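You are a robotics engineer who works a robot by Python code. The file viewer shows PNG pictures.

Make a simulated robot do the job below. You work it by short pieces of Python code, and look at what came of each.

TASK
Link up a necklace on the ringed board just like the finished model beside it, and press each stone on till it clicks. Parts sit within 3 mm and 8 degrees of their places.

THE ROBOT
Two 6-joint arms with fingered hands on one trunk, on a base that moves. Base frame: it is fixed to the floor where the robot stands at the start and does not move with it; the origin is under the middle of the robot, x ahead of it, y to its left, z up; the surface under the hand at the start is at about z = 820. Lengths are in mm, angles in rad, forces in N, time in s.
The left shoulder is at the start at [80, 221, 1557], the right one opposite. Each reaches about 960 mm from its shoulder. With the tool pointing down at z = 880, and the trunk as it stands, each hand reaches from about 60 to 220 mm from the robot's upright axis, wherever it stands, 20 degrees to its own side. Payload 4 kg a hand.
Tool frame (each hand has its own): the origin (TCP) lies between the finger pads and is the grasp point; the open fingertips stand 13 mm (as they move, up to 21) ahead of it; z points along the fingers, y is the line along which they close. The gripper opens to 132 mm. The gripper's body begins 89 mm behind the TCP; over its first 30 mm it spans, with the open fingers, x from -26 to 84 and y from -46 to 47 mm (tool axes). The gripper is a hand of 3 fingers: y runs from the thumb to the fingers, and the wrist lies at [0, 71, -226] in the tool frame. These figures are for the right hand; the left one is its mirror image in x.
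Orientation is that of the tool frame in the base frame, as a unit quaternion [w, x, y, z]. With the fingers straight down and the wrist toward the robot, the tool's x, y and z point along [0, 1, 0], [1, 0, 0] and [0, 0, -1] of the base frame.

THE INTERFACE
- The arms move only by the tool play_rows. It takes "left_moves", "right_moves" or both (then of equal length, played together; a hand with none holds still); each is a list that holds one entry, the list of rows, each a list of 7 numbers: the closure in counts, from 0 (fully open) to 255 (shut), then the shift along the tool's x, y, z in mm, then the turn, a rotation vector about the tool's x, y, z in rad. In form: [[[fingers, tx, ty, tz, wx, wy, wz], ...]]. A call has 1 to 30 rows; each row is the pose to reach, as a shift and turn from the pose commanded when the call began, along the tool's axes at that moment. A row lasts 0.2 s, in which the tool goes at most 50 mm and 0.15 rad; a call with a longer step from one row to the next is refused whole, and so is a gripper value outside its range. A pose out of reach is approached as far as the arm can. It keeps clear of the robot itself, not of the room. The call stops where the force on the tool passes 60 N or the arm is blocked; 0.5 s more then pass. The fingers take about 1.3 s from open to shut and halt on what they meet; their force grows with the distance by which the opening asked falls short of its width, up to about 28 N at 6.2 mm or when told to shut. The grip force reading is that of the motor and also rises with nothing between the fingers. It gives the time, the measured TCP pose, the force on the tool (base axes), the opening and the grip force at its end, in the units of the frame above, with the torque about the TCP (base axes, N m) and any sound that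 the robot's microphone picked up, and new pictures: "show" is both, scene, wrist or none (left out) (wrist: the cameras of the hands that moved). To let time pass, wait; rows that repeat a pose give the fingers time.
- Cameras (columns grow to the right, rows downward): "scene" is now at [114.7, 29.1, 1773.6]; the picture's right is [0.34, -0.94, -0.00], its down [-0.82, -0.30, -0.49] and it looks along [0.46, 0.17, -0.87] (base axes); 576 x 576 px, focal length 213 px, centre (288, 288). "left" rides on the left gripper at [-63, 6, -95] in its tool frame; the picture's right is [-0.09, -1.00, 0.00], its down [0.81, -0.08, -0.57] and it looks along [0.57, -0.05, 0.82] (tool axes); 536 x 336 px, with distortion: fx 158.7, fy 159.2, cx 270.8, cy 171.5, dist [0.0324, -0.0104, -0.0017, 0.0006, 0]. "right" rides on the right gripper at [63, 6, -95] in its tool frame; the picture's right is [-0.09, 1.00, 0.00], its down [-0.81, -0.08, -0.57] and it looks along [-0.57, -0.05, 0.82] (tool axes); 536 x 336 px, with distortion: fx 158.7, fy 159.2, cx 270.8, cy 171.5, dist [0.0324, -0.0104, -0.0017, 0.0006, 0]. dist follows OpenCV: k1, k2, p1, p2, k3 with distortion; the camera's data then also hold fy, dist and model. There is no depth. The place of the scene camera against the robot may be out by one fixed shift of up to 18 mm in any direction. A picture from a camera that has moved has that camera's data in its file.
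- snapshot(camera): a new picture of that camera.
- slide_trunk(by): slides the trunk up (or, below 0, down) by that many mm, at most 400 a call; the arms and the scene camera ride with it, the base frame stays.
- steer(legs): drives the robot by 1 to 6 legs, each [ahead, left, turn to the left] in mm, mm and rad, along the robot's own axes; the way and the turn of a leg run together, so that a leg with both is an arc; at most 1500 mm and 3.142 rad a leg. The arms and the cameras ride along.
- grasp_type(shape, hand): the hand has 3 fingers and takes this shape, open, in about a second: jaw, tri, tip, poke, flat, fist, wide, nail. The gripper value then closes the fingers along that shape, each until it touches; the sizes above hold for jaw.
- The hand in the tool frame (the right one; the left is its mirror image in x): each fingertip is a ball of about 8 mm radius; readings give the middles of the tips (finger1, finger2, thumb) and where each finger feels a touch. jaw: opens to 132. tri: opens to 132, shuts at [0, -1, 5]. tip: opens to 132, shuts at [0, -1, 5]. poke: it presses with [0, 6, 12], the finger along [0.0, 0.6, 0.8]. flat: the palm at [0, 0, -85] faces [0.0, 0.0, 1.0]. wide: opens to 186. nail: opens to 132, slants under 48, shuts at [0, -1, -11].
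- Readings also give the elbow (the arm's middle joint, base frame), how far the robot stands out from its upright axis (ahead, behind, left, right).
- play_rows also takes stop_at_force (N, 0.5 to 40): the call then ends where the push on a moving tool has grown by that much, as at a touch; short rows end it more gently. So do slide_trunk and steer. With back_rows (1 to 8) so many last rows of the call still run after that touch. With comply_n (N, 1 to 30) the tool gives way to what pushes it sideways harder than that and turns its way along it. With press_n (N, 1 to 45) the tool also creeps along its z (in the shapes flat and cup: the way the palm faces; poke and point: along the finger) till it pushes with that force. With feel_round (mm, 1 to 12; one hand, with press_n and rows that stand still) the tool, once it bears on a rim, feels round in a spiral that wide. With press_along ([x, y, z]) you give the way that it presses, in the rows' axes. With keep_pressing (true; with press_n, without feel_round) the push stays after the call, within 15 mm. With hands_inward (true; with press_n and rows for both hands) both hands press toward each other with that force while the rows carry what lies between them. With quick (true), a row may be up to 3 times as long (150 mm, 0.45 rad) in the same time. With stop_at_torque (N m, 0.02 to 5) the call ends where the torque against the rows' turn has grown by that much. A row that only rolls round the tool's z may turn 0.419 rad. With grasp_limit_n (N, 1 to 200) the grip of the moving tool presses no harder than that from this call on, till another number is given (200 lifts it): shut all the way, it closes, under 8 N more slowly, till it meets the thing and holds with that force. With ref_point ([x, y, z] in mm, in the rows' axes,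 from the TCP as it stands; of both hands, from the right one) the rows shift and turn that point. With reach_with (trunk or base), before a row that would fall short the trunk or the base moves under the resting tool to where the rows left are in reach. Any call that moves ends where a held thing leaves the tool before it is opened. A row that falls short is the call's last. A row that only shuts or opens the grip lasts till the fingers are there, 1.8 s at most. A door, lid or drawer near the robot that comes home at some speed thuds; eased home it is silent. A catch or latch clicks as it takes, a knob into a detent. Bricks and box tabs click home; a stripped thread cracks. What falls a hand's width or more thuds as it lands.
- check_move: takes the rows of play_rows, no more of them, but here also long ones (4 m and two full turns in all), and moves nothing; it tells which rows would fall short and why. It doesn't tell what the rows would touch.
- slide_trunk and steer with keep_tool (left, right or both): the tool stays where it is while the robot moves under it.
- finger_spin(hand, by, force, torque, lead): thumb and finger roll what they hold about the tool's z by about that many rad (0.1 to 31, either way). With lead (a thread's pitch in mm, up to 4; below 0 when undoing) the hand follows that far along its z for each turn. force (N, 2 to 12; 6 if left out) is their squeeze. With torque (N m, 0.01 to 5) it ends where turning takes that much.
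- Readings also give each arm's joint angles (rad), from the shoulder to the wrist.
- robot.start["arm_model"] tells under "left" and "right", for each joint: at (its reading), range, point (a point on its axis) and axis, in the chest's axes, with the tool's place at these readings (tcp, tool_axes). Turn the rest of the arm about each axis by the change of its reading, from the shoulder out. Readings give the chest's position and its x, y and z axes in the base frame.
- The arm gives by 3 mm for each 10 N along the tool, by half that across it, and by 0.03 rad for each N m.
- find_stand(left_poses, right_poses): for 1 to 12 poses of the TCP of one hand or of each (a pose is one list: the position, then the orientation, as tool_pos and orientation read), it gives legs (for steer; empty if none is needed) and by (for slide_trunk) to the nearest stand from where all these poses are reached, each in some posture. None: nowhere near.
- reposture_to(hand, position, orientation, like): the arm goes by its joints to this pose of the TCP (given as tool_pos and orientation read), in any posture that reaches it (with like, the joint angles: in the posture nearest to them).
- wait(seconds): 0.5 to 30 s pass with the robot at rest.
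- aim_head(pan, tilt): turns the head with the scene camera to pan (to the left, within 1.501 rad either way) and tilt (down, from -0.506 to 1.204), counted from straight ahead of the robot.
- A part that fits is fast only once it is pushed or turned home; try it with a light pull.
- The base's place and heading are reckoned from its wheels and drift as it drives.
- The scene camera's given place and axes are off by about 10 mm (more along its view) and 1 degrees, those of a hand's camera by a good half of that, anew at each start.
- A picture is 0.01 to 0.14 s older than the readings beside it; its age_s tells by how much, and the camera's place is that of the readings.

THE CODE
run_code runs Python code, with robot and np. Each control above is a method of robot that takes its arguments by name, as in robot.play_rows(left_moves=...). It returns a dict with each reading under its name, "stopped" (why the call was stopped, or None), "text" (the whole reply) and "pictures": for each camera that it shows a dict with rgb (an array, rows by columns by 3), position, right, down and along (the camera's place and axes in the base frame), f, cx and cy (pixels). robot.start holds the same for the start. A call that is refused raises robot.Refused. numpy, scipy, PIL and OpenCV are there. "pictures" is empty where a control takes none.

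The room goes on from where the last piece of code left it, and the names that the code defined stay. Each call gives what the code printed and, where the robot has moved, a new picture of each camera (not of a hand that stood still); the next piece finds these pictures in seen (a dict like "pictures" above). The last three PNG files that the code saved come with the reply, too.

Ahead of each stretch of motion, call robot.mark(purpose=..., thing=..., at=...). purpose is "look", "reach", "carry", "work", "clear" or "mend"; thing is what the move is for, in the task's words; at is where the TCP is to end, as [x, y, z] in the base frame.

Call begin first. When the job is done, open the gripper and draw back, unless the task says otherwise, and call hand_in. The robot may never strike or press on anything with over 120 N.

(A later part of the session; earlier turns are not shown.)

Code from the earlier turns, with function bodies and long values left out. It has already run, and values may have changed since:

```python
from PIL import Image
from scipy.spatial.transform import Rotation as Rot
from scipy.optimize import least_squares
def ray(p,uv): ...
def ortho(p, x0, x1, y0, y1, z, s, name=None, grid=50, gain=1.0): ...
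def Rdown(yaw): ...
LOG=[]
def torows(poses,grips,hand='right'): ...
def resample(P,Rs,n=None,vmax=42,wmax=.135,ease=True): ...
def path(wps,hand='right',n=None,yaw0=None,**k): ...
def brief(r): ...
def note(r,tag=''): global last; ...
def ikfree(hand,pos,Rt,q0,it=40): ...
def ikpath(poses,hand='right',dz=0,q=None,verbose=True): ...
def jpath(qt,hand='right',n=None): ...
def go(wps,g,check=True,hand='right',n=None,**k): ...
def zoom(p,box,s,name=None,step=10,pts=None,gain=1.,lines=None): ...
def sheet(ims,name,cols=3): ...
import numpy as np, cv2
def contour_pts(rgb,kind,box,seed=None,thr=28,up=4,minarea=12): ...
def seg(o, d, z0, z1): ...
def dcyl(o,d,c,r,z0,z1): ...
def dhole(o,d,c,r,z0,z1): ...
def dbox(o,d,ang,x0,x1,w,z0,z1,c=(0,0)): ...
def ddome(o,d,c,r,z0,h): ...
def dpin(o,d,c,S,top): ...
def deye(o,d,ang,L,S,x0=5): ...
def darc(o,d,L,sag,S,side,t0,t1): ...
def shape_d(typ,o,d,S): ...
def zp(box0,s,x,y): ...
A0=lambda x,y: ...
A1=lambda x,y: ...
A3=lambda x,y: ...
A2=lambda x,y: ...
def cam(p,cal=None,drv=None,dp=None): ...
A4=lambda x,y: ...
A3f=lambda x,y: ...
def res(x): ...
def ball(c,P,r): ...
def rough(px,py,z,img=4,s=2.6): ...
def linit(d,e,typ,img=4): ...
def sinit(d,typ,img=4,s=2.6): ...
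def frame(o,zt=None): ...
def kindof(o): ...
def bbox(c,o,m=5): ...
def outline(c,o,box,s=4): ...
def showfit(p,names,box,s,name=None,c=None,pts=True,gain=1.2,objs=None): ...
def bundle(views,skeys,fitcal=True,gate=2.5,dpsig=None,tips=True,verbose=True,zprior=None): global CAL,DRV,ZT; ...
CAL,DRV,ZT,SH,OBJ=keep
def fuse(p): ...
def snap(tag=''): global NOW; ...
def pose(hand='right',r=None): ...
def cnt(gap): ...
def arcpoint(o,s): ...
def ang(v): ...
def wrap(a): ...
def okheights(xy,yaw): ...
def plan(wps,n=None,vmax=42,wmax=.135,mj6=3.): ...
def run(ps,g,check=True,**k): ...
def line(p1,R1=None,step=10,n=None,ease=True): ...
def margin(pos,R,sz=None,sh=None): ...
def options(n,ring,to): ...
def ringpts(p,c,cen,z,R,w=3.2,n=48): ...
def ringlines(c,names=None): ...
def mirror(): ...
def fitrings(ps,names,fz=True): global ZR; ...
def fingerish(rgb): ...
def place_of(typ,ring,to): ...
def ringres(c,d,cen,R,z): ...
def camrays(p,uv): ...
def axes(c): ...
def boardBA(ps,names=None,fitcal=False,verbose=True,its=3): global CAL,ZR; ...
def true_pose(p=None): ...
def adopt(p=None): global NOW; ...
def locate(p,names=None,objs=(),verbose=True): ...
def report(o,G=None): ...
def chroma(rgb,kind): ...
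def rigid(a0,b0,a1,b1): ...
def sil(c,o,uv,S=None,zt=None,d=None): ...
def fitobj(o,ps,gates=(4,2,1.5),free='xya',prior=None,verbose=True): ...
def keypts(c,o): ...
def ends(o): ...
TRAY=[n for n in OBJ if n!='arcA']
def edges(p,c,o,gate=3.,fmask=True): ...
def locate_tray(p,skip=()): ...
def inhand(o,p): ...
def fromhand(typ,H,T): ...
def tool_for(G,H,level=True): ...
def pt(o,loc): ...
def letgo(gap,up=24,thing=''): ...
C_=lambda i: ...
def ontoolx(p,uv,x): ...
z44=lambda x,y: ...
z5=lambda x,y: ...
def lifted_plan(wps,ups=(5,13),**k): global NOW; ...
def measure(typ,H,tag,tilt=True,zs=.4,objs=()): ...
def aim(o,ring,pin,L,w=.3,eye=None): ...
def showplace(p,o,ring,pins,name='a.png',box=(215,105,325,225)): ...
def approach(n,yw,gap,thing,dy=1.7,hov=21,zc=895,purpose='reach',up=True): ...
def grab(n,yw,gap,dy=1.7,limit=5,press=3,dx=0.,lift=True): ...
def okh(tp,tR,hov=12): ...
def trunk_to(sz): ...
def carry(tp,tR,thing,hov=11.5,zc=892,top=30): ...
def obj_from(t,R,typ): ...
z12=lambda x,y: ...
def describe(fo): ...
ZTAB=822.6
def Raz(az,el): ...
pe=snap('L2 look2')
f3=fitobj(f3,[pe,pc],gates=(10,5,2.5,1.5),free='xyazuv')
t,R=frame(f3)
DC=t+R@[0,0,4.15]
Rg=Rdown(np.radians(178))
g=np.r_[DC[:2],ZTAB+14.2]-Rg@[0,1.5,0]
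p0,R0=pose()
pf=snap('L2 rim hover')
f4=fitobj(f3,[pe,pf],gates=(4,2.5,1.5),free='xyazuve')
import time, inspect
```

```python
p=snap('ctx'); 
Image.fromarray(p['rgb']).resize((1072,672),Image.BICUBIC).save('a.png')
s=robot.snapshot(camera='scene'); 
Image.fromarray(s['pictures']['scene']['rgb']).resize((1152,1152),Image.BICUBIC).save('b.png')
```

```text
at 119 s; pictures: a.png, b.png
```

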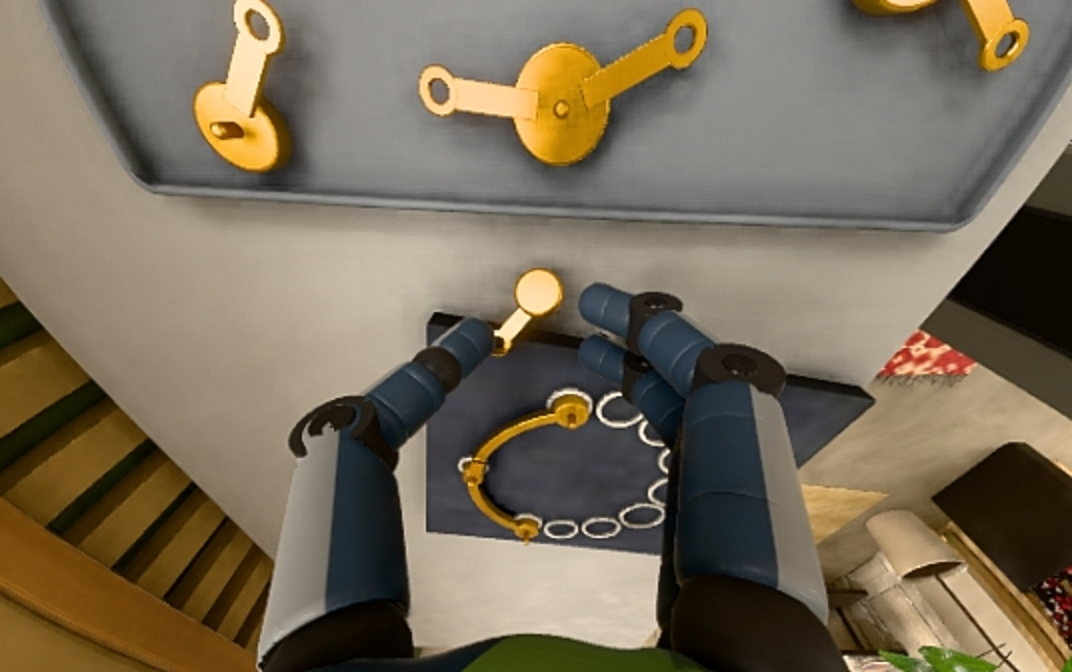

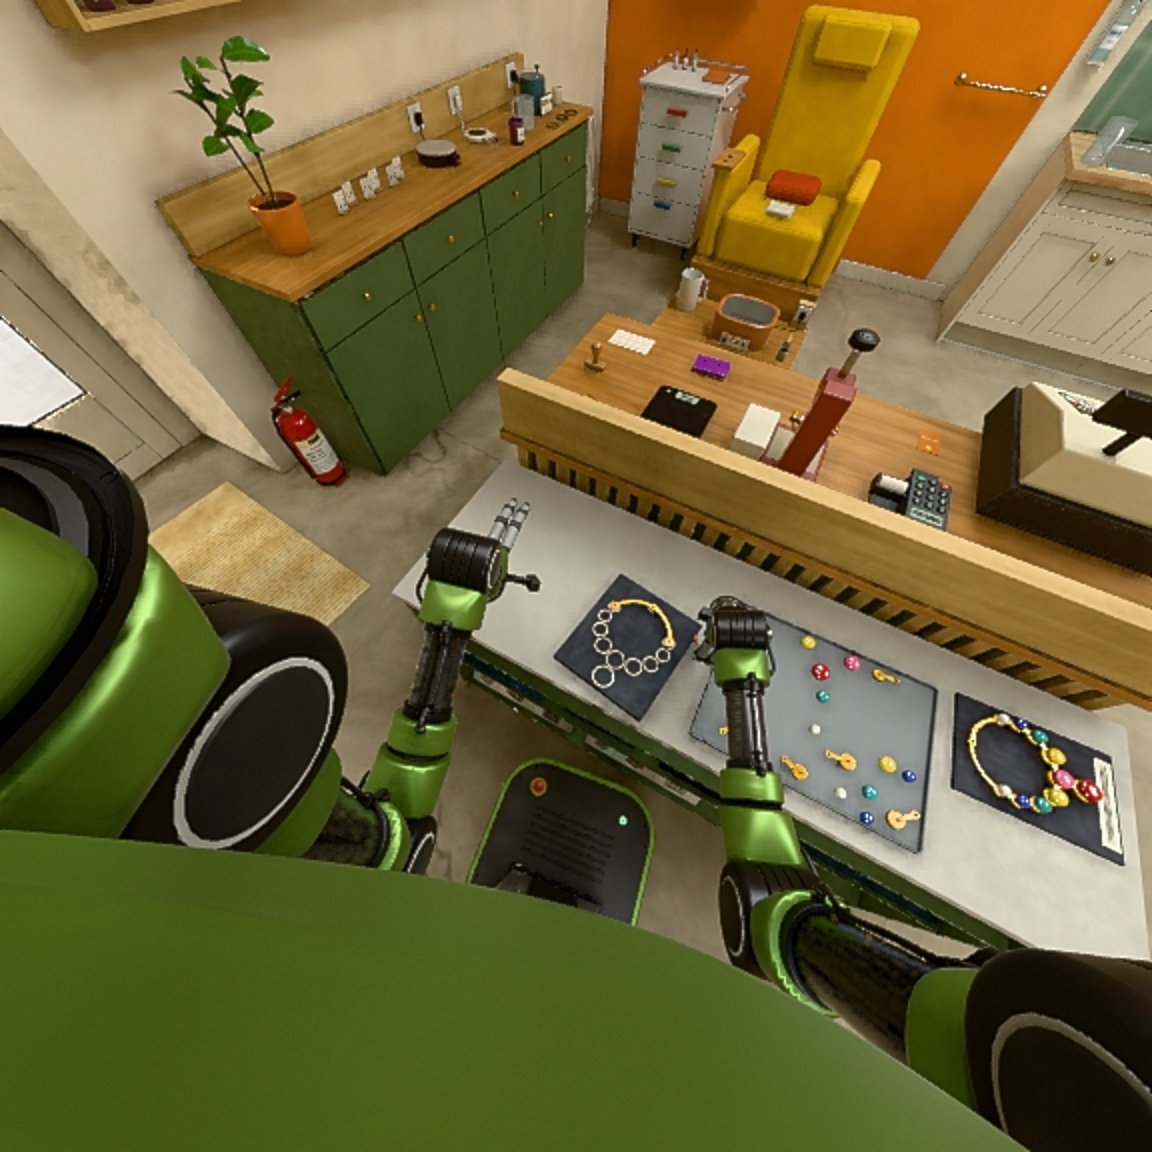

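```python
p=LOG[-1]
g=np.array([706.3,351.3,ZTAB+14.6]); Rg=Rdown(np.radians(178))
robot.mark(purpose='mend',thing='blue link',at=list(g))
r=run(line(g,Rg,step=9),cnt(31),check=False,stop_at_force=3)
p=snap('L2 down'); print(r['right_fingertips'])
showfit(p,[f4],(200,100,340,240),6,'a.png',pts=False,gain=1.2)
```

```text
t 121.0 stop None | pos [707.1 351.  837.3] yaw 178.1 z [ 0.01 -0.   -1.  ] F [-1.3, 0.2, -0.2] gap 30.6 grip 0.2 {}
[[11.9, 24.1, 6.5], [-12.6, 24.3, 6.1], [0.3, -25.1, 3.9]]
at 121 s; pictures: scene, right, a.png
```

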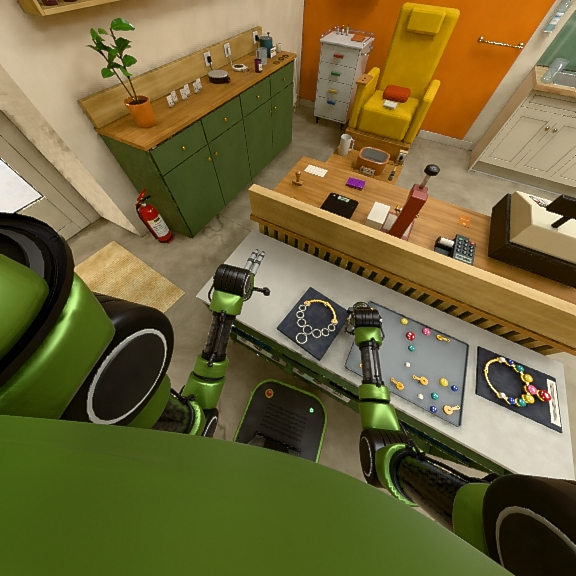

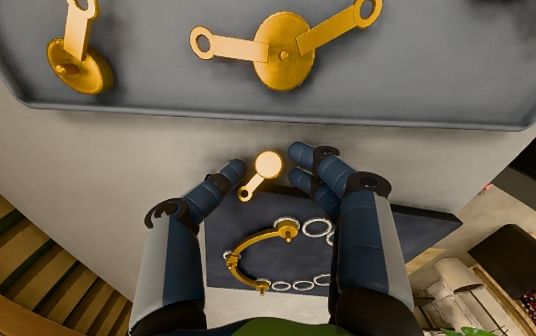

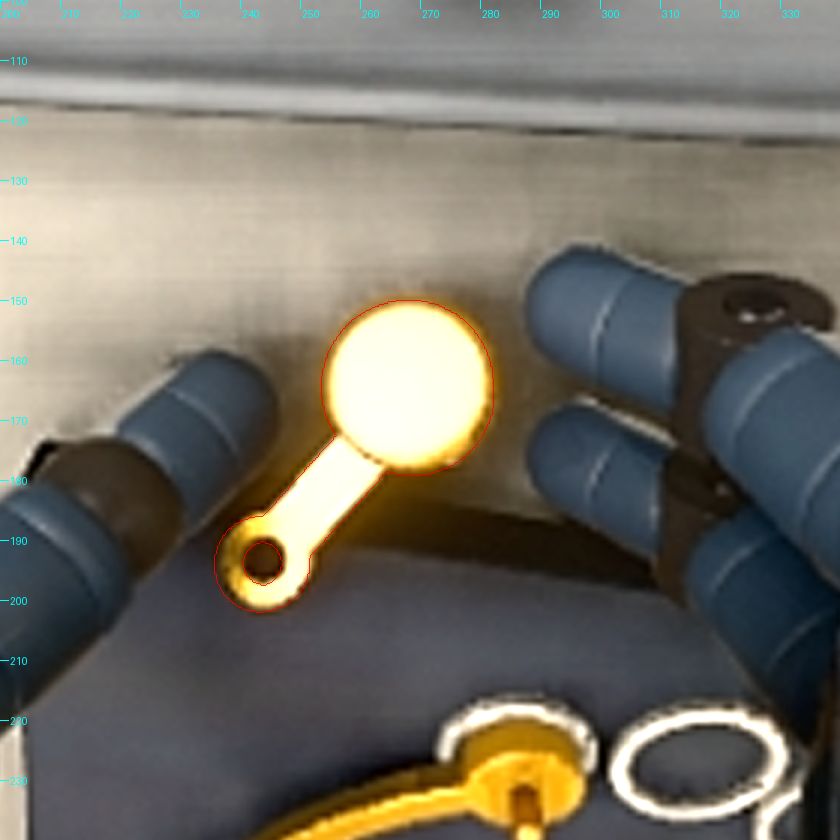

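```python
r=run([pose()]*3,255,check=False,grasp_limit_n=6)
if r['right_grasp_force']<4: r=run([pose()]*2,255,check=False)
p=snap('L2 shut'); print(r['right_fingertips'])
showfit(p,[f4],(200,100,340,240),6,'a.png',pts=False,gain=1.2)
```

```text
t 122.2 stop None | pos [707.1 351.  837.2] yaw 178.1 z [ 0.01 -0.   -1.  ] F [0.3, 0.0, 0.3] gap 14.0 grip 6.3 {'right_touch': [[7.3, 10.8, 6.7], [-7.3, 11.1, 4.3], [1.2, -9.0, 4.9]]}
[[11.2, 15.1, 4.7], [-12.4, 13.7, 5.5], [0.0, -15.9, 3.9]]
at 122 s; pictures: scene, right, a.png
```

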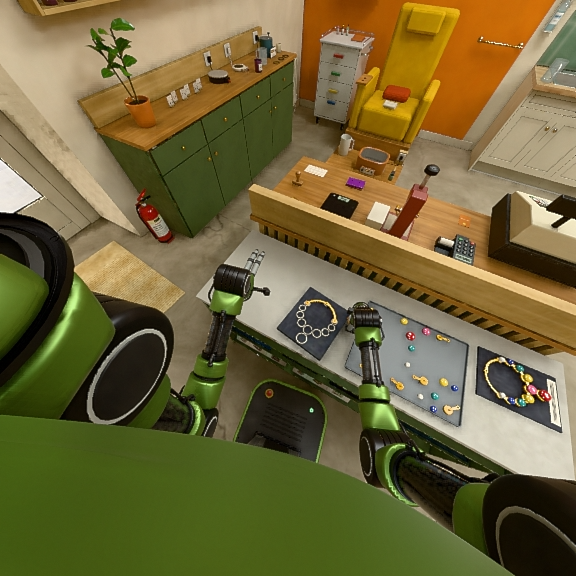

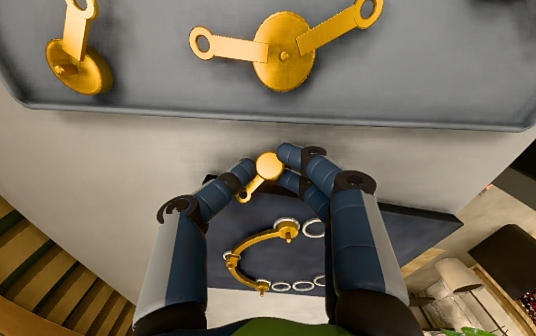

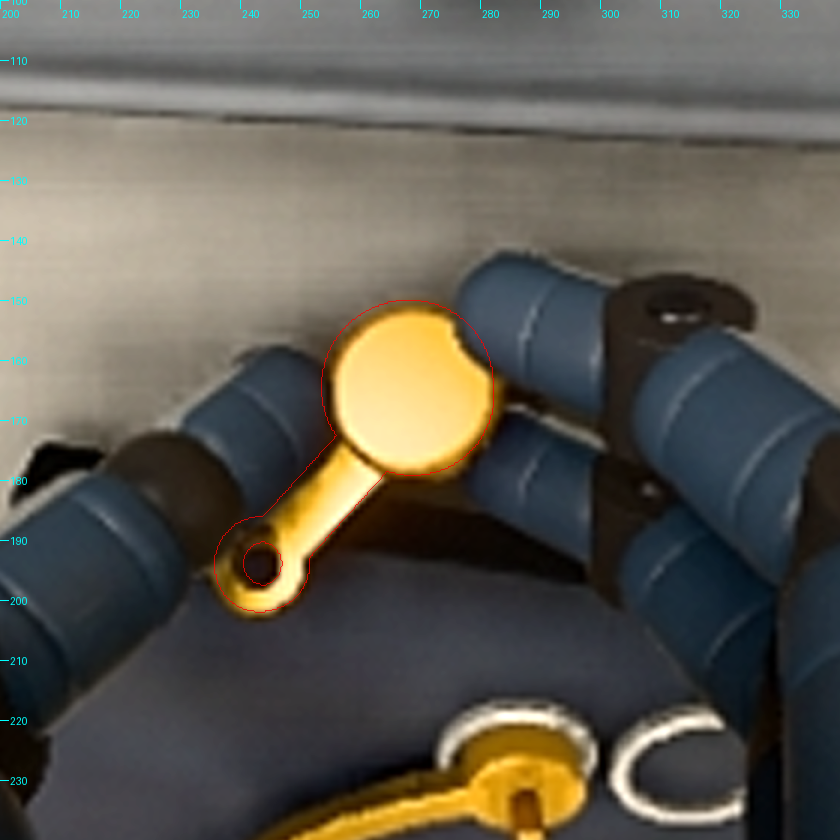

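```python
def sim(paths,pos,Rm,muf,mug,T,dt=2e-4,rec=False):
    """batch toy model: link (mass 1) on a floor, pushed by balls. paths(t)->(B,K,3) centres, mm"""
    B=len(pos); com=np.array([2.9,0,5.0]); I=np.diag([40.,110.,138.]); Ii=np.linalg.inv(I)
    x=pos+Rm@com; R=Rm.copy(); v=np.zeros((B,3)); w=np.zeros((B,3)); g=9810.; k=g/.04; c=250.
    th=np.arange(8)*np.pi/4; ring=np.stack([11.2*np.cos(th),11.2*np.sin(th),0*th],1)
    out=[]; fmax=np.zeros(B); S0=paths(0.); anchor=None
    for i in range(int(T/dt)):
        t=i*dt; S=paths(t); VS=(S-S0)/dt; S0=S
        dn=-R[:,2,:]; h=dn.copy(); h[:,2]=0; h/=np.linalg.norm(h,axis=1,keepdims=True)+1e-6
        L=np.stack([h*11.2,h*11.2+[0,0,8.3],dn*2.2+[0,0,15.2],h*6.5+[31.2,0,8.7],h*6.5+[31.2,0,10.7]],1)
        L=np.concatenate([L,np.broadcast_to(ring[::2],(B,4,3))],1)
        r=np.einsum('bij,bkj->bki',R,L-com); pen=-(x[:,None,2]+r[...,2]); n=np.zeros_like(r); n[...,2]=1
        mu=np.broadcast_to(muf[:,None],pen.shape); vo=np.zeros_like(r)
        q=np.einsum('bji,bkj->bki',R,S-x[:,None])+com
        def cyl(q,cx,rad,z0,z1):
            d=q[...,:2]-[cx,0]; nn=np.linalg.norm(d,axis=-1,keepdims=True)+1e-9
            return np.concatenate([d*np.minimum(1,rad/nn)+[cx,0],np.clip(q[...,2:],z0,z1)],-1)
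        C=np.concatenate([cyl(q,0,11.2,0,8.3),cyl(q,0,2.2,8.3,17),np.clip(q,[4,-4.25,8.3],[26,4.25,10.7]),cyl(q,31.2,6.5,8.7,10.7)],1)
        Q=np.concatenate([q]*4,1); d=C-Q; dd=np.linalg.norm(d,axis=-1)
        r=np.concatenate([r,np.einsum('bij,bkj->bki',R,C-com)],1); n=np.concatenate([n,np.einsum('bij,bkj->bki',R,d/dd[...,None])],1)
        pen=np.concatenate([pen,8-dd],1); mu=np.concatenate([mu,np.broadcast_to(mug[:,None],dd.shape)],1); vo=np.concatenate([vo]+[VS]*4,1)
        vr=v[:,None]+np.cross(w[:,None],r)-vo; vn=(vr*n).sum(-1); fn=np.where(pen>0,np.maximum(0,k*pen-c*vn),0)
        vt=vr-vn[...,None]*n
        if anchor is None: anchor=np.zeros_like(vt)
        anchor=anchor+vt*dt; anchor-=n*(anchor*n).sum(-1,keepdims=True); an=np.linalg.norm(anchor,axis=-1)+1e-12
        anchor*=np.minimum(1,mu*fn/k/an)[...,None]
        ft=-k*anchor-c*.5*vt; ft*=np.minimum(1,mu*fn/(np.linalg.norm(ft,axis=-1)+1e-9))[...,None]
        F=fn[...,None]*n+ft; fmax=np.maximum(fmax,fn[:,9:].sum(1)/g)
        v+=(F.sum(1)-[0,0,g])*dt; tq=np.einsum('bji,bj->bi',R,np.cross(r,F).sum(1)); wb=np.einsum('bji,bj->bi',R,w)
        w+=np.einsum('bij,bj->bi',R,(tq-np.cross(wb,wb@I))@Ii)*dt
        x=x+v*dt; R=Rot.from_rotvec(w*dt).as_matrix()@R
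        if rec and i%int(.1/dt)==0: out.append((t,x-R@com,R.copy()))
    return x-R@com,R,fmax,out
# rest pose when set down as held
t4,R4=frame(f4); t0=time.time()
far=lambda t:np.full((3,1,3),200.)
P,Rr,_,_=sim(far,np.tile([0,0,t4[2]-ZTAB+.6],(3,1)),np.tile(R4,(3,1,1)),np.array([.3,.6,1.]),np.ones(3),.8)
print(time.time()-t0)
for a,b in zip(P,Rr): print(a,'arm',b[:,0],ang(b[:2,0]),'pin',b[:,2],ang(b[:2,2]))
print(R4[:,0],R4[:,2])
```

```text
4.797596216201782
[21.19 -8.22 -0.01] arm [ 0.14  0.99 -0.  ] 81.75291557215365 pin [0. 0. 1.] 81.75256096310245
[16.63 -3.88 -0.01] arm [ 0.26  0.97 -0.  ] 75.1907750579923 pin [0. 0. 1.] 75.19077986991026
[ 11.47 -18.07  -0.01] arm [ 0.72 -0.69 -0.  ] -43.85411867338931 pin [ 0. -0.  1.] -43.85518486407697
[0.73 0.51 0.45] [-0.01  0.67 -0.75]
at 122 s; pictures: none, as the robot has not moved
```

```python
P,Rr,_,_=sim(far,np.tile([0,0,14.6],(3,1)),np.tile(R4,(3,1,1)),np.array([.3,.6,1.]),np.ones(3),.6)
for a,b in zip(P,Rr): print(a,'arm',b[:,0],ang(b[:2,0]),'pin',b[:,2],ang(b[:2,2]))
# canonical rest: high side toward +y, disc mid-centre over the origin
Q=Rot.from_rotvec([0,0,np.radians(90-ang(Rr[1][:2,2]))]).as_matrix(); R_=Q@Rr[1]; m=R_@[0,0,4.15]; P_=np.array([-m[0],-m[1],P[1][2]])
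print(P_,R_)
def mkpaths(specs,dur=1.6):
    def f(t):
        out=[]
        for kind,wp,dx in specs:
            wp=np.array(wp,float); s=np.r_[0,np.cumsum(np.linalg.norm(np.diff(wp,axis=0),axis=1))]; u=min(t/dur,1)*s[-1]
            y,z=np.interp(u,s,wp[:,0]),np.interp(u,s,wp[:,1]); b=np.array([dx,y,z]); sl=np.array([0,.45,.89])
            if kind=='two': out.append([b+[sx,0,0]+sl*l for sx in(-12,12) for l in (0,7,14)])
            else: out.append([b+sl*l for l in (0,3,6,9,12,15)])
        return np.array(out)
    ts=np.linspace(0,dur,161); A=np.array([f(t) for t in ts])
    def g(t):
        u=min(t/dur,1)*160; i=min(int(u),159); return A[i]+(A[i+1]-A[i])*(u-i)
    return g
W={'flat10':[(24,10),(-12,10)],'flat14':[(24,14),(-12,14)],'flat18':[(24,18),(-12,18)],'rise':[(24,10),(14,10),(2,21),(-12,21)],'rise2':[(24,11),(14,11),(0,18),(-12,18)]}
specs=[];mf=[];mg=[];nm=[]
for kind in('two','one'):
    for k,wp in W.items():
        for a,b in((.35,1.),(.6,1.),(1.,1.),(.6,2.),(.6,.5)):
            specs.append((kind,wp,0.));mf.append(a);mg.append(b);nm.append((kind,k,a,b))
B=len(specs); t0=time.time()
P2,R2,fm,_=sim(mkpaths(specs,1.2),np.tile(P_,(B,1)),np.tile(R_,(B,1,1)),np.array(mf),np.array(mg),1.6,dt=2.5e-4)
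print(time.time()-t0)
for n_,a,b,f in zip(nm,P2,R2,fm): print(n_,a.round(1),'up %.2f arm %.0f f %.1f'%(b[2,2],ang(b[:2,0]),f))
```

```text
[ 8.14  3.94 13.61] arm [ 0.84  0.54 -0.04] 32.928586823894165 pin [-0.38  0.54 -0.75] 125.6131291590539
[ 7.67  3.13 13.61] arm [ 0.83  0.55 -0.04] 33.734523470854135 pin [-0.39  0.53 -0.75] 126.41906404187746
[ 7.5   2.98 13.61] arm [ 0.83  0.56 -0.04] 34.09391587243255 pin [-0.39  0.53 -0.75] 126.77845777305771
[ 0.   -2.74 13.61] [[ 1.   -0.06 -0.  ]
 [-0.05 -0.75  0.66]
 [-0.04 -0.66 -0.75]]
22.00425624847412
('two', 'flat10', 0.35, 1.0) [  0.  -29.9  13.6] up -0.75 arm -3 f 1.3
('two', 'flat10', 0.6, 1.0) [  0.  -29.8  13.6] up -0.75 arm -3 f 1.3
('two', 'flat10', 1.0, 1.0) [  0.  -29.6  13.7] up -0.72 arm -3 f 5.0
('two', 'flat10', 0.6, 2.0) [  0.  -29.8  13.6] up -0.75 arm -3 f 1.3
('two', 'flat10', 0.6, 0.5) [  0.  -29.7  13.7] up -0.73 arm -3 f 1.5
('two', 'flat14', 0.35, 1.0) [  0.  -30.3  13.6] up -0.75 arm -3 f 1.5
('two', 'flat14', 0.6, 1.0) [  0.  -30.3  13.6] up -0.75 arm -3 f 1.5
('two', 'flat14', 1.0, 1.0) [  0.1 -30.2  13.5] up -0.75 arm 12 f 25.4
('two', 'flat14', 0.6, 2.0) [  0.  -30.3  13.6] up -0.75 arm -3 f 1.5
('two', 'flat14', 0.6, 0.5) [  0.  -30.2  13.6] up -0.75 arm -3 f 1.5
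('two', 'flat18', 0.35, 1.0) [  0.  -28.2  13.6] up -0.75 arm -3 f 1.3
('two', 'flat18', 0.6, 1.0) [  0.  -28.1  13.6] up -0.75 arm -3 f 1.5
('two', 'flat18', 1.0, 1.0) [  1.6 -22.8   5.9] up 0.75 arm 8 f 149.9
('two', 'flat18', 0.6, 2.0) [  0.  -28.1  13.6] up -0.75 arm -3 f 1.4
('two', 'flat18', 0.6, 0.5) [  0.  -28.1  13.6] up -0.75 arm -3 f 2.0
('two', 'rise', 0.35, 1.0) [  0.6 -26.8  11.1] up 0.05 arm -3 f 2.9
('two', 'rise', 0.6, 1.0) [  0.3 -23.    7.7] up 0.68 arm 6 f 24.6
('two', 'rise', 1.0, 1.0) [  0.6 -22.3   7.4] up 0.69 arm 4 f 27.8
('two', 'rise', 0.6, 2.0) [  0.1 -22.3   7.5] up 0.64 arm -0 f 39.1
('two', 'rise', 0.6, 0.5) [  4.4 -28.7  -0. ] up 1.00 arm 16 f 22.1
('two', 'rise2', 0.35, 1.0) [ -0.4 -28.6  11.2] up -0.00 arm -5 f 2.7
('two', 'rise2', 0.6, 1.0) [  0.3 -26.1   8. ] up 0.65 arm 3 f 16.8
('two', 'rise2', 1.0, 1.0) [  8.1 -25.9   0.4] up 1.00 arm 55 f 20.8
('two', 'rise2', 0.6, 2.0) [  0.1 -24.7   7.6] up 0.56 arm -1 f 54.0
('two', 'rise2', 0.6, 0.5) [  4.5 -28.2  -0. ] up 1.00 arm 5 f 6.0
('one', 'flat10', 0.35, 1.0) [  9.1 -30.5  13.6] up -0.75 arm 36 f 0.7
('one', 'flat10', 0.6, 1.0) [  2.3 -31.2  13.8] up -0.67 arm 7 f 1.3
('one', 'flat10', 1.0, 1.0) [  3.  -31.1  13.8] up -0.67 arm 10 f 3.0
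('one', 'flat10', 0.6, 2.0) [  9.  -30.4  13.6] up -0.75 arm 36 f 1.1
('one', 'flat10', 0.6, 0.5) [  4.4 -30.9  13.8] up -0.67 arm 16 f 1.3
('one', 'flat14', 0.35, 1.0) [  9.6 -31.8  13.6] up -0.75 arm 38 f 1.0
('one', 'flat14', 0.6, 1.0) [  9.2 -31.9  13.6] up -0.75 arm 37 f 1.3
('one', 'flat14', 1.0, 1.0) [  3.  -30.9  13.8] up -0.52 arm 9 f 3.7
('one', 'flat14', 0.6, 2.0) [  9.2 -31.9  13.6] up -0.75 arm 37 f 1.3
('one', 'flat14', 0.6, 0.5) [  3.3 -30.9  13.8] up -0.52 arm 9 f 1.9
('one', 'flat18', 0.35, 1.0) [  9.6 -30.9  13.6] up -0.75 arm 39 f 1.2
('one', 'flat18', 0.6, 1.0) [  9.4 -30.9  13.6] up -0.75 arm 38 f 1.5
('one', 'flat18', 1.0, 1.0) [  8.  -49.3  13.6] up -0.75 arm 116 f 40.0
('one', 'flat18', 0.6, 2.0) [  9.4 -30.9  13.6] up -0.75 arm 38 f 1.5
('one', 'flat18', 0.6, 0.5) [  9.4 -30.9  13.6] up -0.75 arm 38 f 1.5
('one', 'rise', 0.35, 1.0) [  9.7 -28.6  11.2] up -0.00 arm 34 f 0.9
('one', 'rise', 0.6, 1.0) [  9.6 -27.7  11.2] up -0.00 arm 37 f 2.1
('one', 'rise', 1.0, 1.0) [  4.7 -26.2   5.4] up 0.70 arm 19 f 122.3
('one', 'rise', 0.6, 2.0) [  9.7 -28.6  11.2] up 0.00 arm 34 f 1.6
('one', 'rise', 0.6, 0.5) [  4.8 -27.6  11.1] up -0.01 arm 18 f 7.6
('one', 'rise2', 0.35, 1.0) [ 10.9 -27.1  12.9] up -0.26 arm 44 f 1.0
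('one', 'rise2', 0.6, 1.0) [ 11.3 -27.8  12.8] up -0.24 arm 43 f 2.1
('one', 'rise2', 1.0, 1.0) [  6.2 -30.9  10.9] up -0.04 arm 23 f 41.7
('one', 'rise2', 0.6, 2.0) [ 11.5 -27.3  12.8] up -0.24 arm 45 f 2.1
('one', 'rise2', 0.6, 0.5) [  6.5 -29.   12.5] up -0.24 arm 29 f 10.2
at 122 s; pictures: none, as the robot has not moved
```

```python
W={'a':[(20,10),(13,10),(1,22),(-8,24),(-20,24),(-24,32)],
   'b':[(20,10),(13,10),(3,24),(-6,26),(-20,25),(-24,32)],
   'c':[(20,10),(13,10),(5,20),(-2,23),(-18,22),(-24,32)],
   'd':[(20,10),(10,10),(4,22),(-3,25),(-19,24),(-24,32)]}
specs=[];mf=[];mg=[];nm=[]
for k,wp in W.items():
    for a,b in((.3,1.),(.6,1.),(1.,1.),(.8,.5),(1.,2.)):
        for ey,ez in((0,0),(1,1),(-1,-1)):
            specs.append(('two',np.array(wp)+[ey,ez],0.));mf.append(a);mg.append(b);nm.append((k,a,b,ey,ez))
B=len(specs); t0=time.time()
P2,R2,fm,_=sim(mkpaths(specs,1.7),np.tile(P_,(B,1)),np.tile(R_,(B,1,1)),np.array(mf),np.array(mg),2.0,dt=2.5e-4)
print(time.time()-t0)
for i in range(0,B,3): print(nm[i][:3],' | '.join('%5.1f %5.1f up %5.2f arm %4.0f f %5.1f'%(P2[j][0],P2[j][1],R2[j][2,2],ang(R2[j][:2,0]),fm[j]) for j in range(i,i+3)))
```

```text
26.507484436035156
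('a', 0.3, 1.0)   2.1 -34.5 up  1.00 arm  -75 f  15.8 | -10.2 -39.0 up  1.00 arm -107 f   6.3 |   1.8 -40.9 up  1.00 arm  -44 f  12.1
('a', 0.6, 1.0)  -0.5 -31.9 up  1.00 arm  -23 f  15.7 |  14.4 -27.1 up  1.00 arm   64 f   5.0 |   7.6 -30.3 up  1.00 arm   42 f   8.1
('a', 1.0, 1.0)   3.5 -29.6 up  1.00 arm    9 f  12.0 |   0.6 -25.6 up  1.00 arm  -10 f   8.0 |   3.1 -29.6 up  1.00 arm  -13 f  11.5
('a', 0.8, 0.5)  10.5 -26.3 up  1.00 arm   68 f   6.0 |   0.8 -25.7 up  1.00 arm   -9 f   6.1 |  10.0 -29.3 up  1.00 arm   42 f   4.4
('a', 1.0, 2.0)   4.5 -28.3 up  1.00 arm   42 f  12.1 |  12.7 -19.6 up  1.00 arm   90 f   8.2 |   3.6 -29.1 up  1.00 arm   32 f  14.2
('b', 0.3, 1.0)  -4.6 -39.6 up  1.00 arm  -94 f  24.3 |  -0.8 -17.5 up -0.00 arm  -14 f  10.8 |   1.1 -42.7 up  1.00 arm  -58 f  18.9
('b', 0.6, 1.0)   4.5 -27.2 up  1.00 arm   23 f  20.3 |   1.2 -29.2 up  0.95 arm   42 f  22.3 |  -3.7 -28.3 up  1.00 arm  -17 f  33.6
('b', 1.0, 1.0)   0.4 -26.4 up  1.00 arm    3 f  15.2 |  -1.8 -26.8 up  1.00 arm   95 f  34.2 |  -0.0 -28.4 up  1.00 arm  -24 f  16.7
('b', 0.8, 0.5)   2.0 -27.4 up  1.00 arm   -9 f   8.2 |   0.6 -26.1 up  0.98 arm   71 f  20.2 |   8.6 -30.8 up  1.00 arm   39 f  18.6
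('b', 1.0, 2.0)   5.7 -27.4 up  1.00 arm   40 f  13.1 |   2.5 -26.7 up  0.99 arm   52 f  31.3 |   4.0 -28.5 up  1.00 arm   30 f  17.8
('c', 0.3, 1.0)   2.1 -32.6 up -0.00 arm  -18 f   3.8 |   0.0 -30.6 up -0.00 arm   -5 f  26.7 |   1.6 -34.1 up -0.00 arm  -15 f   3.0
('c', 0.6, 1.0)   1.2 -30.9 up  1.00 arm  -35 f  44.7 |   3.3 -28.4 up  1.00 arm   20 f  23.4 |   2.8 -29.6 up  1.00 arm    8 f  28.0
('c', 1.0, 1.0)   2.1 -26.6 up  1.00 arm  -34 f  40.9 |  -4.2 -26.5 up  0.96 arm   15 f  40.3 |   1.2 -29.5 up  1.00 arm  -22 f  26.8
('c', 0.8, 0.5)   1.2 -28.5 up  1.00 arm    5 f  20.7 |   3.0 -29.2 up  1.00 arm   11 f  32.6 |   6.9 -28.9 up  1.00 arm   -4 f  19.9
('c', 1.0, 2.0)   0.4 -26.4 up  1.00 arm  -26 f  45.1 |  -5.5 -27.6 up  0.96 arm   50 f  54.3 |   1.9 -29.1 up  1.00 arm   11 f  41.1
('d', 0.3, 1.0)   2.2 -21.2 up -0.00 arm    5 f  53.2 |   0.2  -9.0 up -0.75 arm    2 f   1.5 |   0.3 -33.7 up -0.00 arm   -8 f  14.5
('d', 0.6, 1.0)  -0.4 -31.3 up  0.94 arm   51 f  70.5 |   1.4 -18.1 up  0.00 arm   -3 f  32.6 |   4.5 -31.1 up  1.00 arm   28 f  18.7
('d', 1.0, 1.0)   6.0 -30.2 up  1.00 arm   -3 f  20.7 |   0.7 -28.0 up  1.00 arm   -3 f  26.9 |   3.7 -31.5 up  1.00 arm   -7 f  18.4
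('d', 0.8, 0.5)   2.0 -29.6 up  1.00 arm    2 f   5.3 |  -4.3 -25.7 up  0.98 arm  -17 f  30.2 |   4.9 -33.9 up  1.00 arm   -7 f   5.2
('d', 1.0, 2.0)   7.8 -29.8 up  1.00 arm   50 f  24.5 |   1.5 -28.8 up  1.00 arm   20 f  38.0 |   0.6 -29.3 up  1.00 arm   27 f  29.1
at 122 s; pictures: none, as the robot has not moved
```

```python
Hf=inhand(f4,LOG[-1])
p0,R0=pose(); g=np.array([676,218,ZT+14.8]); print(margin(g,Rdown(np.radians(160))))
robot.mark(purpose='mend',thing='blue link',at=list(g))
ps=plan([(p0+[0,-2,14],178),((700,325,866),None),((682,245,866),None),(g+[0,0,9],160)],vmax=24,mj6=2.5)
print(len(ps)); print(np.array([a for a,b in ps]).round(0))
r=run(ps,255)
p=snap('L2 over spot'); locate_tray(p); adopt(); print(pose()[0],r['right_fingertips'])
o=fromhand('l_blue',(Hf[0],Hf[1]),pose()); t_=pose()[0]+pose()[1]@Hf[0]; o=obj_from(t_,pose()[1]@Hf[1],'l_blue')
showfit(p,[o],(200,100,340,240),6,'a.png',pts=False,gain=1.2)
```

```text
(np.float64(65.6), np.float64(11.2), 185)
9
[[706. 349. 848.]
 [703. 336. 863.]
 [698. 317. 866.]
 [693. 296. 866.]
 [689. 276. 866.]
 [684. 255. 866.]
 [680. 236. 863.]
 [677. 223. 854.]
 [676. 218. 849.]]
ik err max 0.1 qmin [-0.24 -0.15  0.    1.61 -0.21 -0.93 -2.83] qmax [ 0.08 -0.07  0.    1.75 -0.2  -0.87 -2.8 ] end [ 0.08 -0.15  0.    1.7  -0.21 -0.88 -2.82]
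t 124.6 stop None | pos [674.8 218.3 850.1] yaw 159.8 z [-0.  0. -1.] F [-0.3, -0.2, -1.0] gap 14.1 grip 5.9 {'right_touch': [[7.7, 10.7, 6.6], [-7.1, 10.2, 3.8], [0.3, -8.7, 5.2]]}
located: dp [ 0.48 -0.88 -0.49 -0.24  1.14  0.87] n 351 med 0.10 []
[676.17 217.85 848.97] [[11.2, 15.1, 4.7], [-12.4, 13.7, 5.5], [0.0, -15.9, 3.9]]
at 125 s; pictures: scene, right, a.png
```

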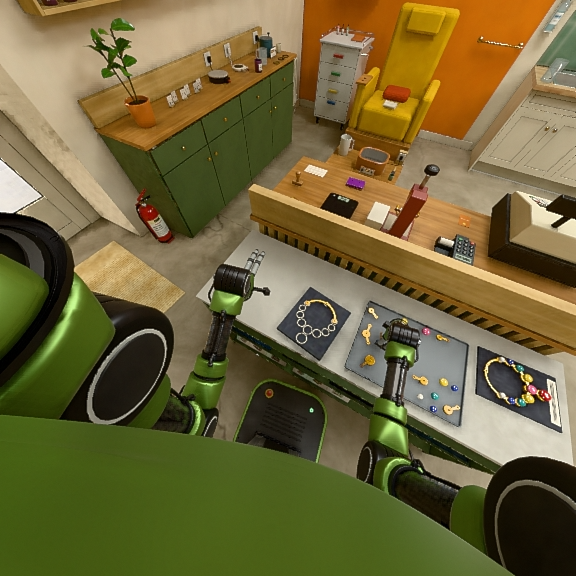

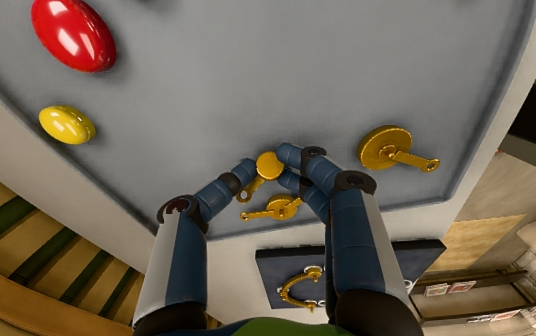

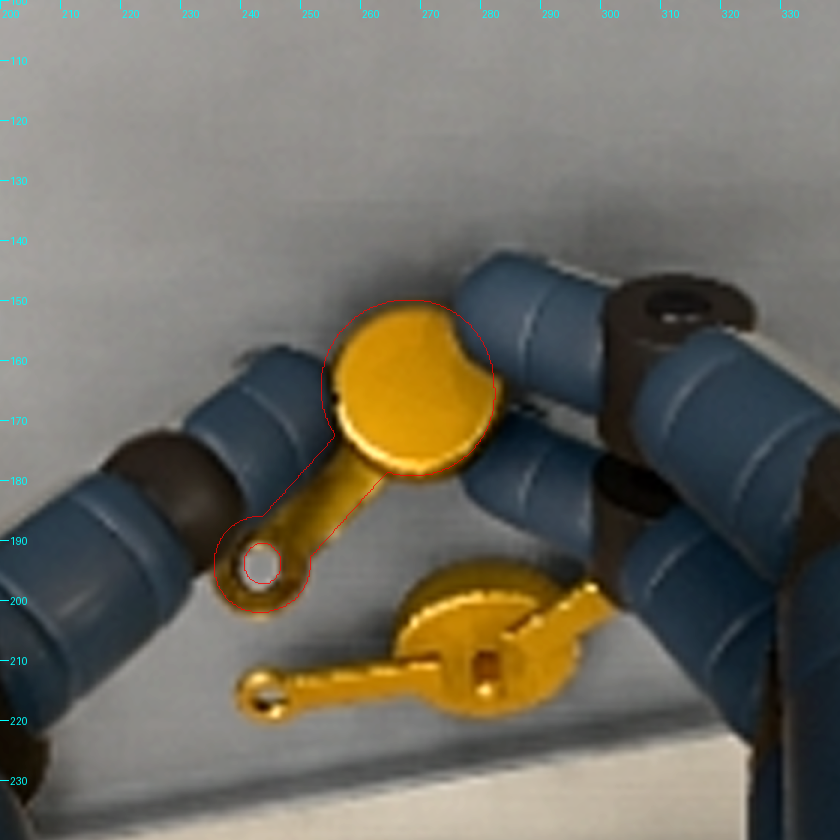

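```python
T=sorted({(round(q['tips'][0][1]-q['tips'][2][1]-16),q['tips'][0][2],q['tips'][1][2],q['tips'][2][2]) for q in LOG if 'tips' in q}); print(T)
p0,R0=pose()
r=run(line(np.r_[p0[:2],ZT+14.9],step=6),255,check=False,stop_at_force=2.5)
p0,R0=pose()
r=run([(p0,R0),(p0+[0,0,1.5],R0),(p0+[0,0,3],R0)],[cnt(24),cnt(42),cnt(46)],check=False)
p=snap('L2 set'); locate_tray(p); adopt(); print(pose()[0],r['right_fingertips'])
zoom(p,(200,100,340,240),6,'a.png',gain=1.2)
```

```text
[(-12, np.float64(3.5), np.float64(4.2), np.float64(3.6)), (-11, np.float64(3.9), np.float64(4.2), np.float64(2.2)), (-7, np.float64(4.6), np.float64(4.8), np.float64(3.6)), (-3, np.float64(-11.1), np.float64(-11.0), np.float64(-11.9)), (0, np.float64(-12.1), np.float64(-11.5), np.float64(-12.9)), (0, np.float64(-10.3), np.float64(-10.7), np.float64(-12.2)), (1, np.float64(-12.1), np.float64(-11.4), np.float64(-14.5)), (1, np.float64(-10.9), np.float64(-10.7), np.float64(-12.2)), (1, np.float64(5.3), np.float64(4.8), np.float64(4.1)), (3, np.float64(-11.2), np.float64(-11.5), np.float64(-12.1)), (4, np.float64(-11.0), np.float64(-10.8), np.float64(-11.8)), (6, np.float64(-11.7), np.float64(-12.0), np.float64(-13.3)), (12, np.float64(5.1), np.float64(4.8), np.float64(4.4)), (13, np.float64(5.1), np.float64(4.8), np.float64(4.8)), (14, np.float64(4.7), np.float64(5.1), np.float64(3.9)), (15, np.float64(4.7), np.float64(5.5), np.float64(3.9)), (18, np.float64(5.3), np.float64(4.5), np.float64(4.7)), (21, np.float64(-10.4), np.float64(-10.6), np.float64(-11.4)), (22, np.float64(-11.0), np.float64(-11.4), np.float64(-11.7)), (22, np.float64(-11.0), np.float64(-10.7), np.float64(-11.7)), (23, np.float64(-10.8), np.float64(-10.8), np.float64(-12.4)), (26, np.float64(-11.5), np.float64(-11.0), np.float64(-12.4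)), (26, np.float64(-10.5), np.float64(-10.0), np.float64(-13.0)), (33, np.float64(4.9), np.float64(5.1), np.float64(4.0)), (33, np.float64(6.5), np.float64(6.1), np.float64(3.9)), (34, np.float64(5.6), np.float64(6.1), np.float64(3.9)), (38, np.float64(-11.6), np.float64(-11.3), np.float64(-11.8)), (39, np.float64(5.3), np.float64(5.1), np.float64(2.9)), (42, np.float64(4.9), np.float64(5.7), np.float64(4.3)), (45, np.float64(-9.8), np.float64(-9.4), np.float64(-11.7)), (62, np.float64(4.8), np.float64(5.6), np.float64(3.9)), (133, np.float64(5.2), np.float64(4.9), np.float64(4.6))]
t 125.6 stop None | pos [676.8 219.1 842. ] yaw 159.8 z [-0.  0. -1.] F [-0.6, -0.5, -0.2] gap 14.1 grip 6.1 {'right_touch': [[6.5, 11.1, 5.7], [-6.9, 10.6, 3.5], [1.6, -9.0, 5.1]]}
t 127.3 stop None | pos [676.4 218.2 844.3] yaw 159.8 z [-0.  0. -1.] F [0.0, 0.5, 0.7] gap 44.1 grip 0.0 {}
located: dp [-0.12 -0.63  0.16 -0.49  1.06  1.09] n 405 med 0.11 []
[675.9  217.69 843.97] [[11.7, 31.3, 5.6], [-12.2, 31.0, 5.5], [0.2, -31.3, 3.5]]
at 127 s; pictures: scene, right, a.png
```

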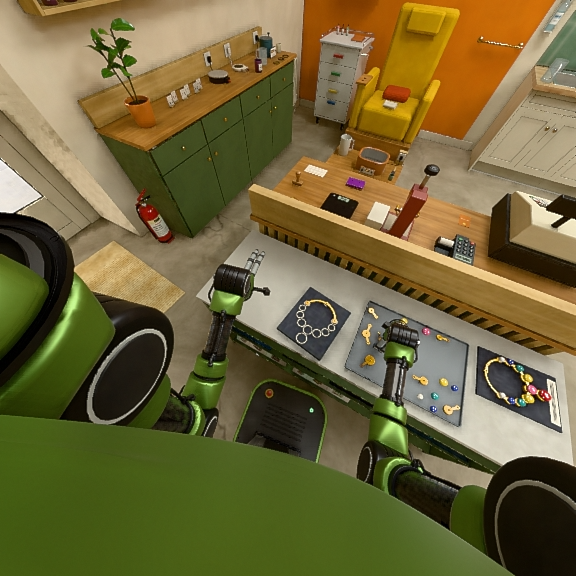

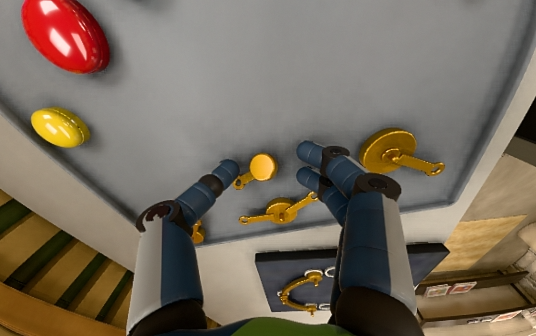

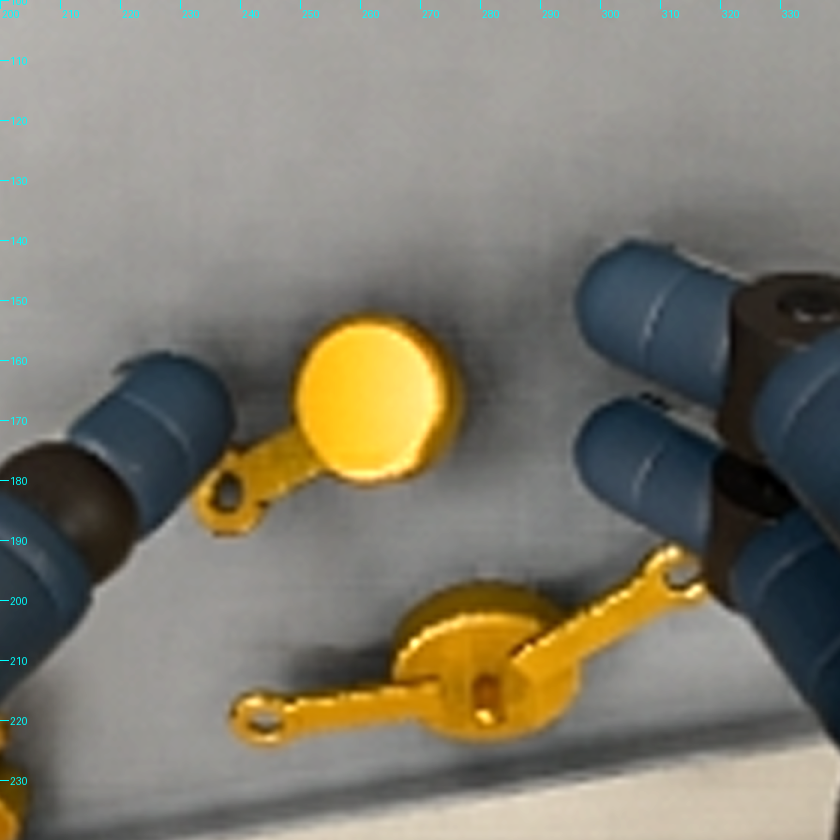

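```python
def restobj(x,y,h):
    Q=Rot.from_rotvec([0,0,np.radians(h-90)]).as_matrix(); return obj_from(np.array([x,y,ZT])+Q@P_,Q@R_,'l_blue')
p=LOG[-1]; c=cam(p,dp=p['dp']); x=np.array([679.,220,108])
for gate in (5,3,1.5):
    uv=edges(p,c,restobj(*x),gate); d=ray(c,uv)
    s=least_squares(lambda x:sil(c,restobj(*x),None,d=d),x,loss='soft_l1',f_scale=.3); x=s.x
print(x,len(uv),np.median(np.abs(s.fun))); up=restobj(*x); XU=x; describe(up)
o2=fitobj(up,p,gates=(1.5,1.2),free='xyauv'); describe(o2)
showfit(p,[up],(215,130,315,210),9,'a.png',pts=True,gain=1.2)
```

```text
[680.19 218.73 101.62] 124 0.23297422626708209
origin [680.74 216.05 839.11] arm [ 0.99  0.16 -0.04] width [ 0.09 -0.75 -0.66] pin [-0.13  0.65 -0.75] 
 eye [710.15 227.15 830.55] pin tip [678.72 225.87 827.69] lowest rim [681.36 213.25 825.55]
l_blue x=680.91(0.15) y=216.09(0.19) a=17.45(1.43) tx=-135.69(2.00) ty=-30.96(1.77) n 124 med 0.16
origin [680.91 216.09 839.11] arm [ 0.99  0.16 -0.05] width [ 0.09 -0.75 -0.65] pin [-0.15  0.64 -0.76] 
 eye [710.15 227.33 830.14] pin tip [678.7  225.78 827.61] lowest rim [681.42 213.16 825.58]
at 127 s; pictures: a.png
```

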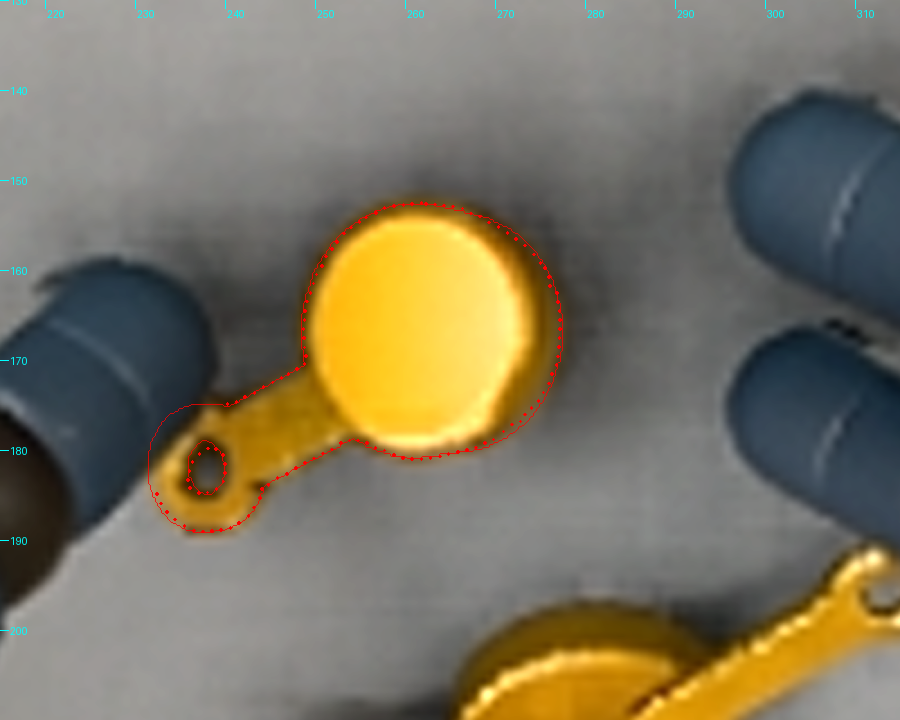

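```python
cm=np.array([680.3,218.8]); h=102.; hv=np.array([np.cos(np.radians(h)),np.sin(np.radians(h))]); Rh=Rdown(np.radians(h))
tcp=lambda y,z:np.r_[cm+hv*(y-31.2),ZT+z+5.5]
g=tcp(21,10.2); print(g,margin(g,Rh))
robot.mark(purpose='mend',thing='blue link',at=list(g))
p0,R0=pose()
ps=plan([((p0+g)/2+[-1.5,1,.5],None),(g,h)])
for a,b in ps: print(a.round(1),[round(np.linalg.norm((a+b@t)[:2]-cm),1) for t in ([12,31,5],[-12,31,5],[0,-31,4])])
r=run(ps,cnt(46))
p=snap('L2 prestroke'); locate_tray(p); adopt(); print(pose()[0],r['right_fingertips'])
showfit(p,[up],(215,120,335,220),7,'a.png',pts=False,gain=1.2)
```

```text
[682.42 208.82 841.21] (np.float64(34.0), np.float64(74.8), 150)
[676.2 216.9 843.8] [np.float64(37.3), np.float64(35.0), np.float64(28.2)]
[676.9 215.6 843.5] [np.float64(36.2), np.float64(33.1), np.float64(30.1)]
[677.6 214.4 843.1] [np.float64(34.8), np.float64(31.1), np.float64(32.1)]
[678.4 213.2 842.8] [np.float64(33.0), np.float64(29.0), np.float64(34.2)]
[679.3 212.1 842.4] [np.float64(31.0), np.float64(27.1), np.float64(36.2)]
[680.2 211.  842. ] [np.float64(28.8), np.float64(25.5), np.float64(38.1)]
[681.2 209.9 841.6] [np.float64(26.5), np.float64(24.4), np.float64(39.7)]
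[682.  209.2 841.3] [np.float64(24.8), np.float64(24.0), np.float64(40.8)]
[682.4 208.8 841.2] [np.float64(24.0), np.float64(24.0), np.float64(41.2)]
ik err max 0.2 qmin [-0.04 -0.14  0.    1.52 -0.69 -1.41 -2.69] qmax [ 0.06  0.    0.    1.68 -0.28 -0.89 -1.69] end [-0.04  0.    0.    1.52 -0.69 -1.41 -1.69]
t 129.5 stop None | pos [682.3 209.3 841.7] yaw 102.2 z [ 0.  0. -1.] F [0.0, 0.6, -0.4] gap 44.6 grip 0.0 {}
located: dp [-0.19 -0.69  0.15 -0.49  0.68 -4.48] n 393 med 0.11 []
[682.29 209.76 842.11] [[11.7, 31.3, 5.6], [-12.2, 31.0, 5.5], [0.2, -31.3, 3.5]]
at 130 s; pictures: scene, right, a.png
```

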